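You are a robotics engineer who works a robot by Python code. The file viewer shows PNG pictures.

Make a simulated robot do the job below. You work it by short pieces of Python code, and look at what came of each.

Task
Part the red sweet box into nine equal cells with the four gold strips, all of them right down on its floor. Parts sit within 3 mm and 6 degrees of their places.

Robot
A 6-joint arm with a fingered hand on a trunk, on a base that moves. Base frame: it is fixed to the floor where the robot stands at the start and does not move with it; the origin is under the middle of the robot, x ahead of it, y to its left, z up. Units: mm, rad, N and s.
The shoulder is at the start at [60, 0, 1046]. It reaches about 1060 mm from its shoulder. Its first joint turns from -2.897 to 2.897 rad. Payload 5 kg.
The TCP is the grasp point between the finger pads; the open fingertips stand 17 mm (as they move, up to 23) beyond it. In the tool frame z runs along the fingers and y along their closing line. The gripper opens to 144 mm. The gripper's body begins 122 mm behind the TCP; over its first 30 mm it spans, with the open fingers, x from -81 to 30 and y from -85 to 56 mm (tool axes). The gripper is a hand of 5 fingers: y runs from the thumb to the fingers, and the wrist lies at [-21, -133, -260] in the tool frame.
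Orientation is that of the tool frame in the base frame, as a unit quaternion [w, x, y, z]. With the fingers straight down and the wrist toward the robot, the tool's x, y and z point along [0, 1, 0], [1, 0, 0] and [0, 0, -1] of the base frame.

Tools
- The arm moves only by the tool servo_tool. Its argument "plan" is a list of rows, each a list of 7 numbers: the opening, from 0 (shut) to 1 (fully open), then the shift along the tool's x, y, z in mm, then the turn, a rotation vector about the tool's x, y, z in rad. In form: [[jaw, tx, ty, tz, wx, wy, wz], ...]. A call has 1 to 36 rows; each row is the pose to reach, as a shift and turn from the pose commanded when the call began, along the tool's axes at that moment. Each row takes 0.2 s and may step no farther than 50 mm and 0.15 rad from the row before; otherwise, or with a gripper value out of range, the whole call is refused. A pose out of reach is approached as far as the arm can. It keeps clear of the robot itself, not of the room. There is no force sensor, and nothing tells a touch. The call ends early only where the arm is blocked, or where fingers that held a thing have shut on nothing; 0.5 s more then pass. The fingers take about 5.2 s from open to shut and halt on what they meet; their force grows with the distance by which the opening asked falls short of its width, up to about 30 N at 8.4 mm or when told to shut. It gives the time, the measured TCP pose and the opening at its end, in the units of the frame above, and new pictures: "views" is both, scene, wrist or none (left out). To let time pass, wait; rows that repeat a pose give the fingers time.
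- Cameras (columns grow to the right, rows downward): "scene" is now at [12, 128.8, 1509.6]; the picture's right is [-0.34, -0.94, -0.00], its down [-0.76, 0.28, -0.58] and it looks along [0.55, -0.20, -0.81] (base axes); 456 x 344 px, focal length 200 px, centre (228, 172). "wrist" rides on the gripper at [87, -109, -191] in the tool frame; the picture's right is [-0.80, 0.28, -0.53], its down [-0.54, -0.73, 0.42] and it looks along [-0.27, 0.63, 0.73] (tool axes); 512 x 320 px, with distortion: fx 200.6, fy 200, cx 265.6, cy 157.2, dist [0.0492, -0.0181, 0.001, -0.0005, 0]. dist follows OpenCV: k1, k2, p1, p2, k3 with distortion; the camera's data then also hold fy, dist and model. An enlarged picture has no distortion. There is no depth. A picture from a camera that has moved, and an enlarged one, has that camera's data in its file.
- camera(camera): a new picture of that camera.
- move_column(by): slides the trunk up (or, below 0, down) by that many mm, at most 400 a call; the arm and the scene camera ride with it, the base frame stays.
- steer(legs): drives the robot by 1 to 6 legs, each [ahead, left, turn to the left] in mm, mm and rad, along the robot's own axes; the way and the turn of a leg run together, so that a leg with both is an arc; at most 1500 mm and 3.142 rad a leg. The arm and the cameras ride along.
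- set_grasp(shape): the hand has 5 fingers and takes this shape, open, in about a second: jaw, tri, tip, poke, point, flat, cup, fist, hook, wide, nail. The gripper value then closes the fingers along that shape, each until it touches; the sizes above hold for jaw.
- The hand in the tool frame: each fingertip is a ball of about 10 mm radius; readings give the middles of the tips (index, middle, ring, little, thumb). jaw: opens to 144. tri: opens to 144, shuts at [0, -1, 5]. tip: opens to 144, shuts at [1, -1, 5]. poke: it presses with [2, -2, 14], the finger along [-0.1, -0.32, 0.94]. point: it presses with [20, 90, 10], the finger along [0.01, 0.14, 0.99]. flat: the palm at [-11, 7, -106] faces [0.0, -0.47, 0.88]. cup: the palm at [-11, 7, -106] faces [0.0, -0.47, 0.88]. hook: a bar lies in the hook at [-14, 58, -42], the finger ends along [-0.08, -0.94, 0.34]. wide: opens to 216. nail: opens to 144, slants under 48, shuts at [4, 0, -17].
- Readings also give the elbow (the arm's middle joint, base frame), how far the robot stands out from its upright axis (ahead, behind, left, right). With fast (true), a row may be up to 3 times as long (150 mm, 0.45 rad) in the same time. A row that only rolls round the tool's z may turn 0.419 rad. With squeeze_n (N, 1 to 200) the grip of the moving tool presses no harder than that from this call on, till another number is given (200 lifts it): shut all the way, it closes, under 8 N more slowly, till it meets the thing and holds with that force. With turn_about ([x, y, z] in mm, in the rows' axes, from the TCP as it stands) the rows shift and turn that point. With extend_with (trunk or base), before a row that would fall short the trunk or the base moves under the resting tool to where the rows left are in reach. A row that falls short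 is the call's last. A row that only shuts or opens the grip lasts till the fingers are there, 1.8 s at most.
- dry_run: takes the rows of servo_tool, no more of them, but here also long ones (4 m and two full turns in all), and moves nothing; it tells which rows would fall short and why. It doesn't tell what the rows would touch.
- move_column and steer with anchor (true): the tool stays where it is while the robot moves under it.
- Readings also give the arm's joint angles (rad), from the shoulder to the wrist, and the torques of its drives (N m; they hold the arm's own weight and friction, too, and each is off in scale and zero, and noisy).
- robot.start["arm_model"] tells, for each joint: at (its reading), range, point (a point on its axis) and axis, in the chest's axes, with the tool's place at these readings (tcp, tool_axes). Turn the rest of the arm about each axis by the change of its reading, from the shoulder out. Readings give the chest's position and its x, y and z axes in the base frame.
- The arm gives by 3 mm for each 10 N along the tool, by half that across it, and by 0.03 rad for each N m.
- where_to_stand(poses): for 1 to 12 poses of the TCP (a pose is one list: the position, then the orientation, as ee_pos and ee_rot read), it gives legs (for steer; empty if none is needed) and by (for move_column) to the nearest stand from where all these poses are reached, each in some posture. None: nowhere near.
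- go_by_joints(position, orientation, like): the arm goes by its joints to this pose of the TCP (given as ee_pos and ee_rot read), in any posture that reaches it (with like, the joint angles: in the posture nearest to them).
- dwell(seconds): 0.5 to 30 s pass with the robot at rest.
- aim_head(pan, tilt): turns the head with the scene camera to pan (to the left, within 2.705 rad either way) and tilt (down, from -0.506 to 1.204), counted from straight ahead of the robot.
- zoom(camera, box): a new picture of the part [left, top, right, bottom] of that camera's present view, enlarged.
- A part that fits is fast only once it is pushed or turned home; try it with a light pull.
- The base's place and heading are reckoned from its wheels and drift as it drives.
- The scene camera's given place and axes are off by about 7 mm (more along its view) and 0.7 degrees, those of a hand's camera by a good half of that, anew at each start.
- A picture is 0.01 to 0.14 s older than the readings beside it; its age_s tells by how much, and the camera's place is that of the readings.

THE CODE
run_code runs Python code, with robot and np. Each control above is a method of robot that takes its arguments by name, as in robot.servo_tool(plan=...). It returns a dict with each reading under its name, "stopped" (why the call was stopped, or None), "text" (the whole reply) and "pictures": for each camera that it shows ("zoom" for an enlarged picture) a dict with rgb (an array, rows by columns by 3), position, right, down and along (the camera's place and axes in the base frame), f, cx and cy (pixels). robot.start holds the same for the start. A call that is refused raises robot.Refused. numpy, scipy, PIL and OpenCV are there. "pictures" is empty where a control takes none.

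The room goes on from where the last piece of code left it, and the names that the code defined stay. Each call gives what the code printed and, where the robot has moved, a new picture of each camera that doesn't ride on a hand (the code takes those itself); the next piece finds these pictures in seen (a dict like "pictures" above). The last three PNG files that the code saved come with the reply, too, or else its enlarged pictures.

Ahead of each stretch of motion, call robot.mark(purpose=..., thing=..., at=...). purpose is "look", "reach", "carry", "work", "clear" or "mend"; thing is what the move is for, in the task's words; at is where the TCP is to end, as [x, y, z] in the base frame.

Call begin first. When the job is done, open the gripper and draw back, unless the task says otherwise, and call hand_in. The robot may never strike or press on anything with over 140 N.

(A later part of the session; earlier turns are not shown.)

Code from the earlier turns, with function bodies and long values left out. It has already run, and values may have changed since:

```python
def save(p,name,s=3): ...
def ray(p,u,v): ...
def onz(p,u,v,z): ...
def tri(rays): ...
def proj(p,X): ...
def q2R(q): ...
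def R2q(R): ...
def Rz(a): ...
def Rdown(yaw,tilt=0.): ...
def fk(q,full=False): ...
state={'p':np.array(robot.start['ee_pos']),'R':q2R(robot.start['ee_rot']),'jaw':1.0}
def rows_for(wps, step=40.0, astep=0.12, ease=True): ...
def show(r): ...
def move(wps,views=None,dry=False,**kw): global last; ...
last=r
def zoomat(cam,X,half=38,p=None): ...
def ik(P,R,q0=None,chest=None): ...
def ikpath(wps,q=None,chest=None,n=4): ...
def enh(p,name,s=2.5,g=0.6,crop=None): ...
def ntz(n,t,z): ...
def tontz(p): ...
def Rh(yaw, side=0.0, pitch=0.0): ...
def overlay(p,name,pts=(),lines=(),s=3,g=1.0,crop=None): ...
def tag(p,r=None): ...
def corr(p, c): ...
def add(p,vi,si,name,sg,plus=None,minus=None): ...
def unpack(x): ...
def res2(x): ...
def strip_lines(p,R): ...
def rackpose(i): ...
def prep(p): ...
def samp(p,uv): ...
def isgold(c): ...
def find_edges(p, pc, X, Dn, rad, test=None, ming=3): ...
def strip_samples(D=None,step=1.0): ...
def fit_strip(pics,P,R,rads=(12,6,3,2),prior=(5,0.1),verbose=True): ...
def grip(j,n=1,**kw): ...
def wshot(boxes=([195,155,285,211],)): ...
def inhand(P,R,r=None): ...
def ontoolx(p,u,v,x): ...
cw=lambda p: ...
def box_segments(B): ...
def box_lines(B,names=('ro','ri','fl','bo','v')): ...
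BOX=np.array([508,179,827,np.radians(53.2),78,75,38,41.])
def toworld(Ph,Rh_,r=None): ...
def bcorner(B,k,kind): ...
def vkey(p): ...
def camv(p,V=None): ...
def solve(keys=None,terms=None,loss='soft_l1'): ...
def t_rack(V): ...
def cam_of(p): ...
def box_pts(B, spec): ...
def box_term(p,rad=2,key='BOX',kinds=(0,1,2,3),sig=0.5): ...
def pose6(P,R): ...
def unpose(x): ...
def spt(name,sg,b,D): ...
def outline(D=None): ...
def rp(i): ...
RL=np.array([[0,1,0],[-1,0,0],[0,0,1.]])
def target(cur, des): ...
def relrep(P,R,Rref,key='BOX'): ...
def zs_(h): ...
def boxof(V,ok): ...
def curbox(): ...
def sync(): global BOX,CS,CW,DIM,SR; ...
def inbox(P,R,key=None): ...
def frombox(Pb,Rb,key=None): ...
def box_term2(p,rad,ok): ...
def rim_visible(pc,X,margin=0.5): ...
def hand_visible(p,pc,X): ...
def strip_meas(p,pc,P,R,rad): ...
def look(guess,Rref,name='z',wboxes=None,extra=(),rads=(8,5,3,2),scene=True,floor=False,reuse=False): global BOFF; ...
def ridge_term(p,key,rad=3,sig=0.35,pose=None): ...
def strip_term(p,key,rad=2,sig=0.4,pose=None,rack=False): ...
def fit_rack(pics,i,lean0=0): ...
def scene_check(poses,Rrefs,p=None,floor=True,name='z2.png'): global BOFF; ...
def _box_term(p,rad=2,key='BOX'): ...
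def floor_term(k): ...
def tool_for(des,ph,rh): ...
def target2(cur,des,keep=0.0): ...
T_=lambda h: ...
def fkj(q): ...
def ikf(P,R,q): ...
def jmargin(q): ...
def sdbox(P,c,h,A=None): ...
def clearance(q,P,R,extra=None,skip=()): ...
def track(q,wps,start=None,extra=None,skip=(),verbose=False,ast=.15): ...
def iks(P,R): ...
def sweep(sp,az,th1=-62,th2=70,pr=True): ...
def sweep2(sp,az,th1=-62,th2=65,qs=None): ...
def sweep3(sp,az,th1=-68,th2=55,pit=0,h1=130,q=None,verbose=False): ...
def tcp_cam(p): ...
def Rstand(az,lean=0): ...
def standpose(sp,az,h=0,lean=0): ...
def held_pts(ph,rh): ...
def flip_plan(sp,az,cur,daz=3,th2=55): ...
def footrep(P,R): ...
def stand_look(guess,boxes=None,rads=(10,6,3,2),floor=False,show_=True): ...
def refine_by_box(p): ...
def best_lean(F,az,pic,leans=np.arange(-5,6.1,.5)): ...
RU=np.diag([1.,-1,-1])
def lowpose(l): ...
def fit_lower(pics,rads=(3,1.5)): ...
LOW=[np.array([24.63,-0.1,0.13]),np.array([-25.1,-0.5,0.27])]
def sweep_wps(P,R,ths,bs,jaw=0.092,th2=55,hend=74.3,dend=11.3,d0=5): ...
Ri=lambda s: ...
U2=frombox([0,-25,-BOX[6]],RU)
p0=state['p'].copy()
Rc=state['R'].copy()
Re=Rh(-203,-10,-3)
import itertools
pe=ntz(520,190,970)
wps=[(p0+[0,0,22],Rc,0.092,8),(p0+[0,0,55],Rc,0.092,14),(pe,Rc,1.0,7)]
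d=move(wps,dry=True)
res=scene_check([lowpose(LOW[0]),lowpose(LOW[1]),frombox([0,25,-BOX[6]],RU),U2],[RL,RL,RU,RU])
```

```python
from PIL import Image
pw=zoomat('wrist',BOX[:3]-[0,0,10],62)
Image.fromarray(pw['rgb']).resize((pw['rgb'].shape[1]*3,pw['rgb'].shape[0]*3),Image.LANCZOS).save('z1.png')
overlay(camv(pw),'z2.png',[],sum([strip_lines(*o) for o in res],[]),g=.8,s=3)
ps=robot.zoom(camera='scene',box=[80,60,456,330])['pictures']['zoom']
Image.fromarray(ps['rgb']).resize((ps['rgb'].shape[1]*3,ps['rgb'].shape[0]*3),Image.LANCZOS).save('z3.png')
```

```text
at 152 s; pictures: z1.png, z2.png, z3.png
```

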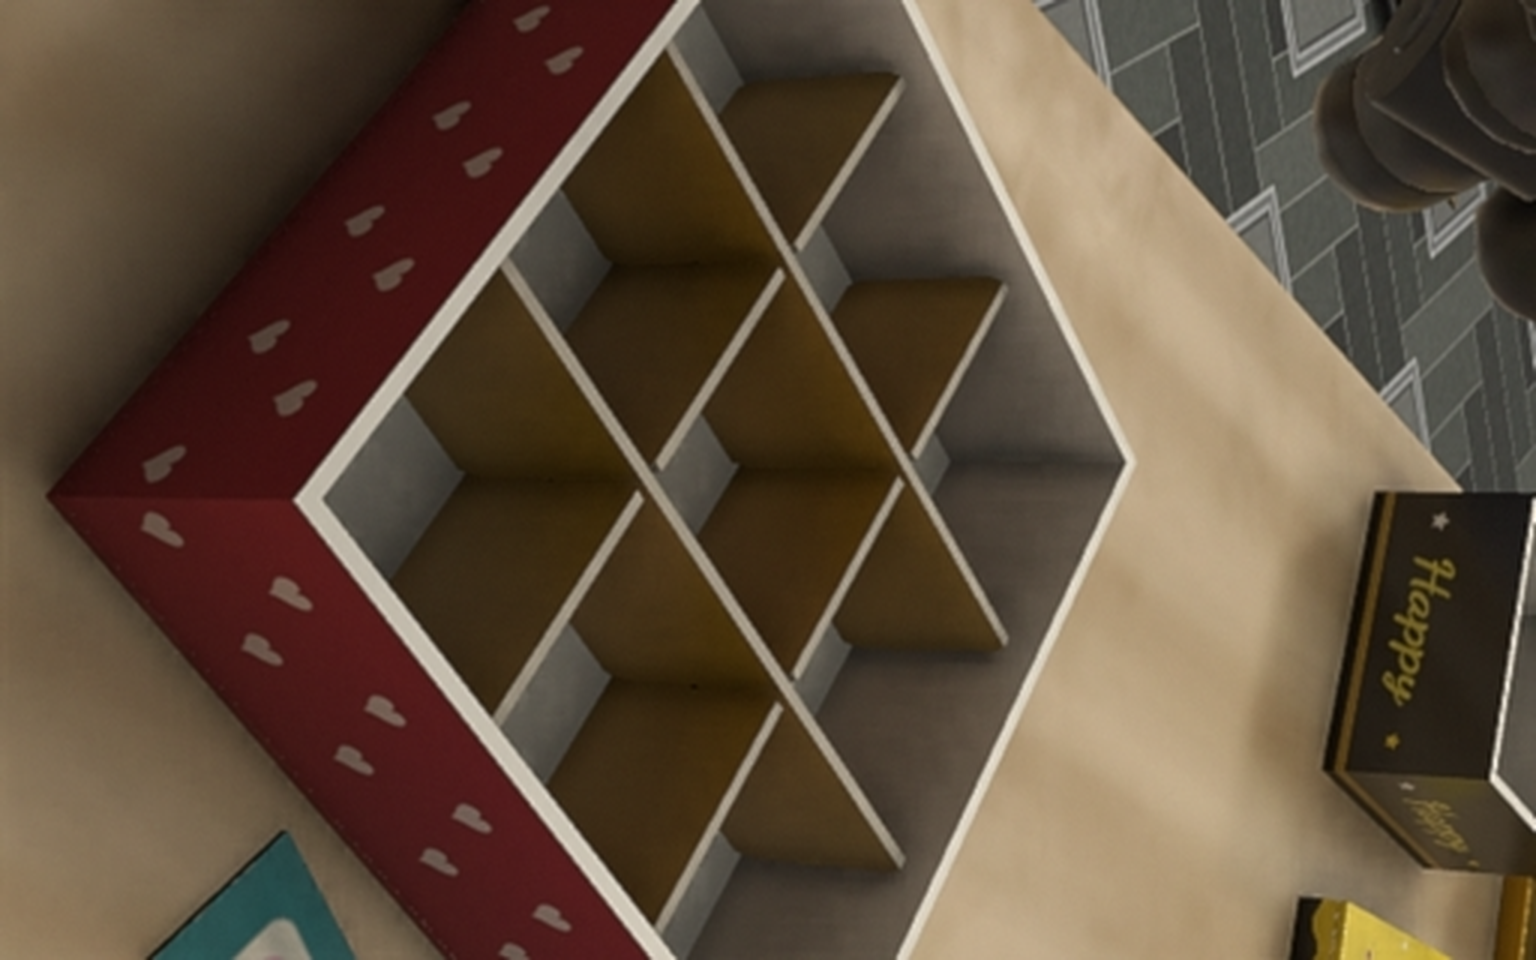

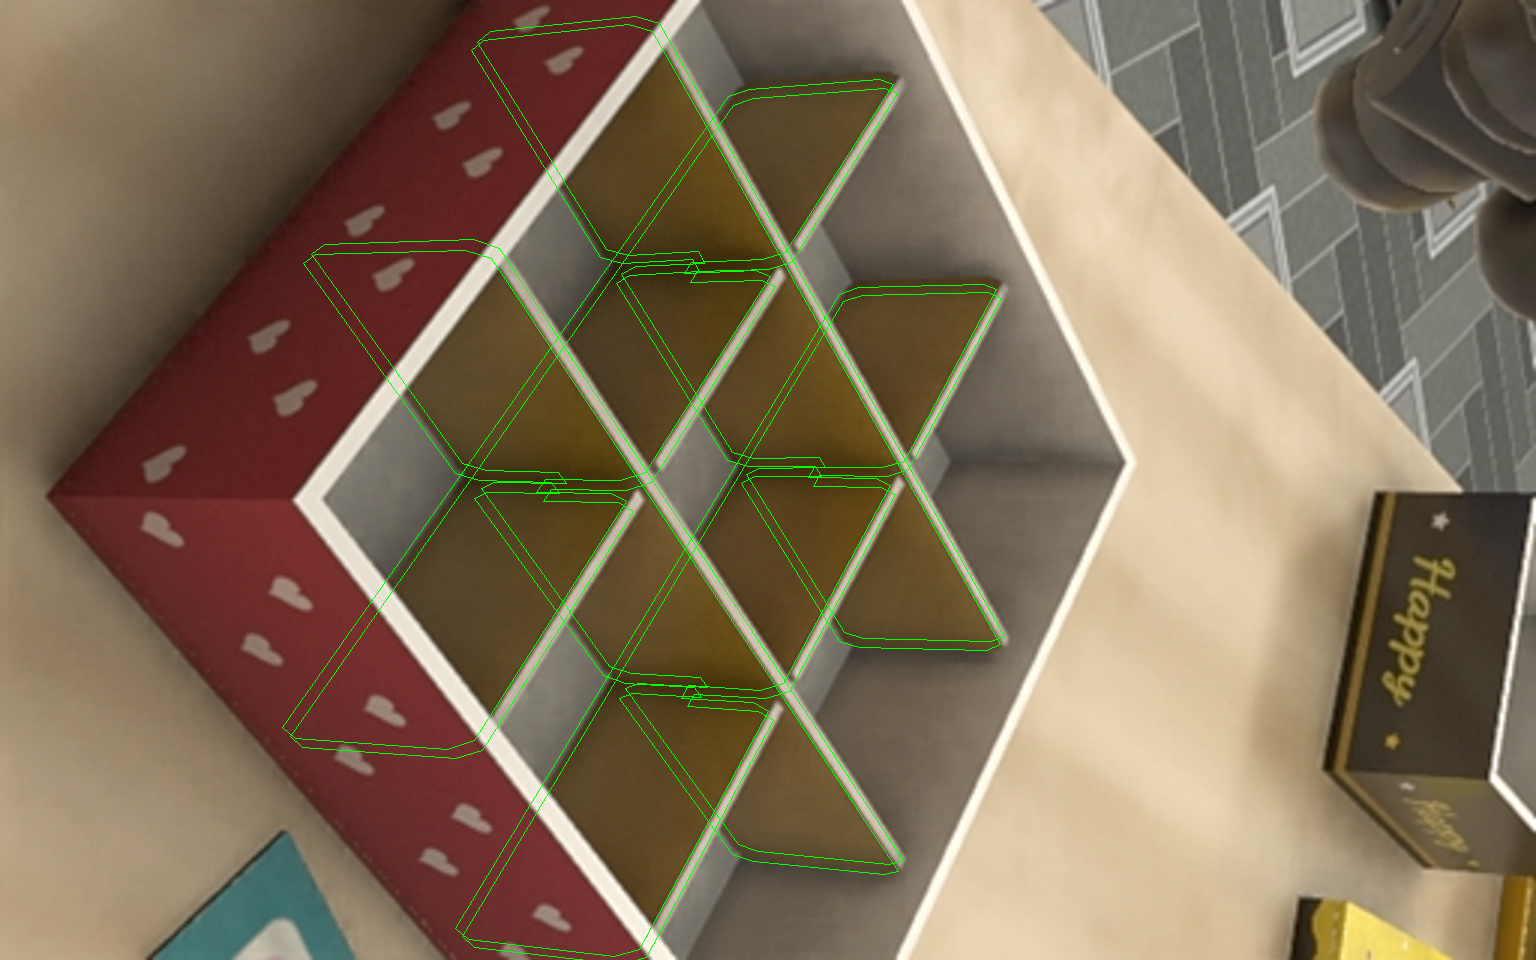

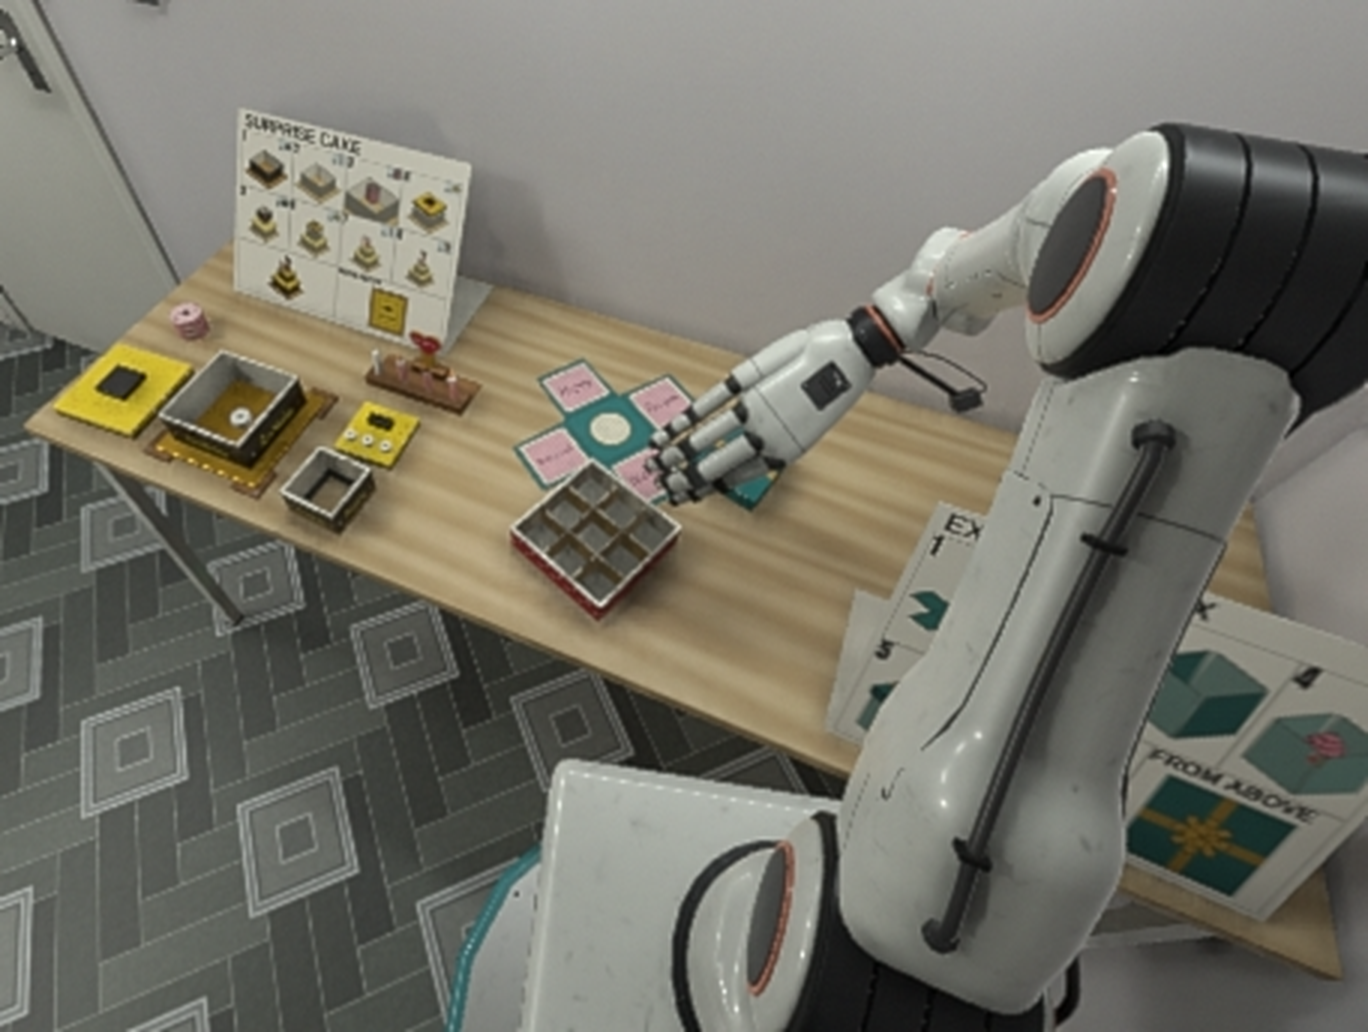

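Request:
hand_in()

```text
Handed in.
```

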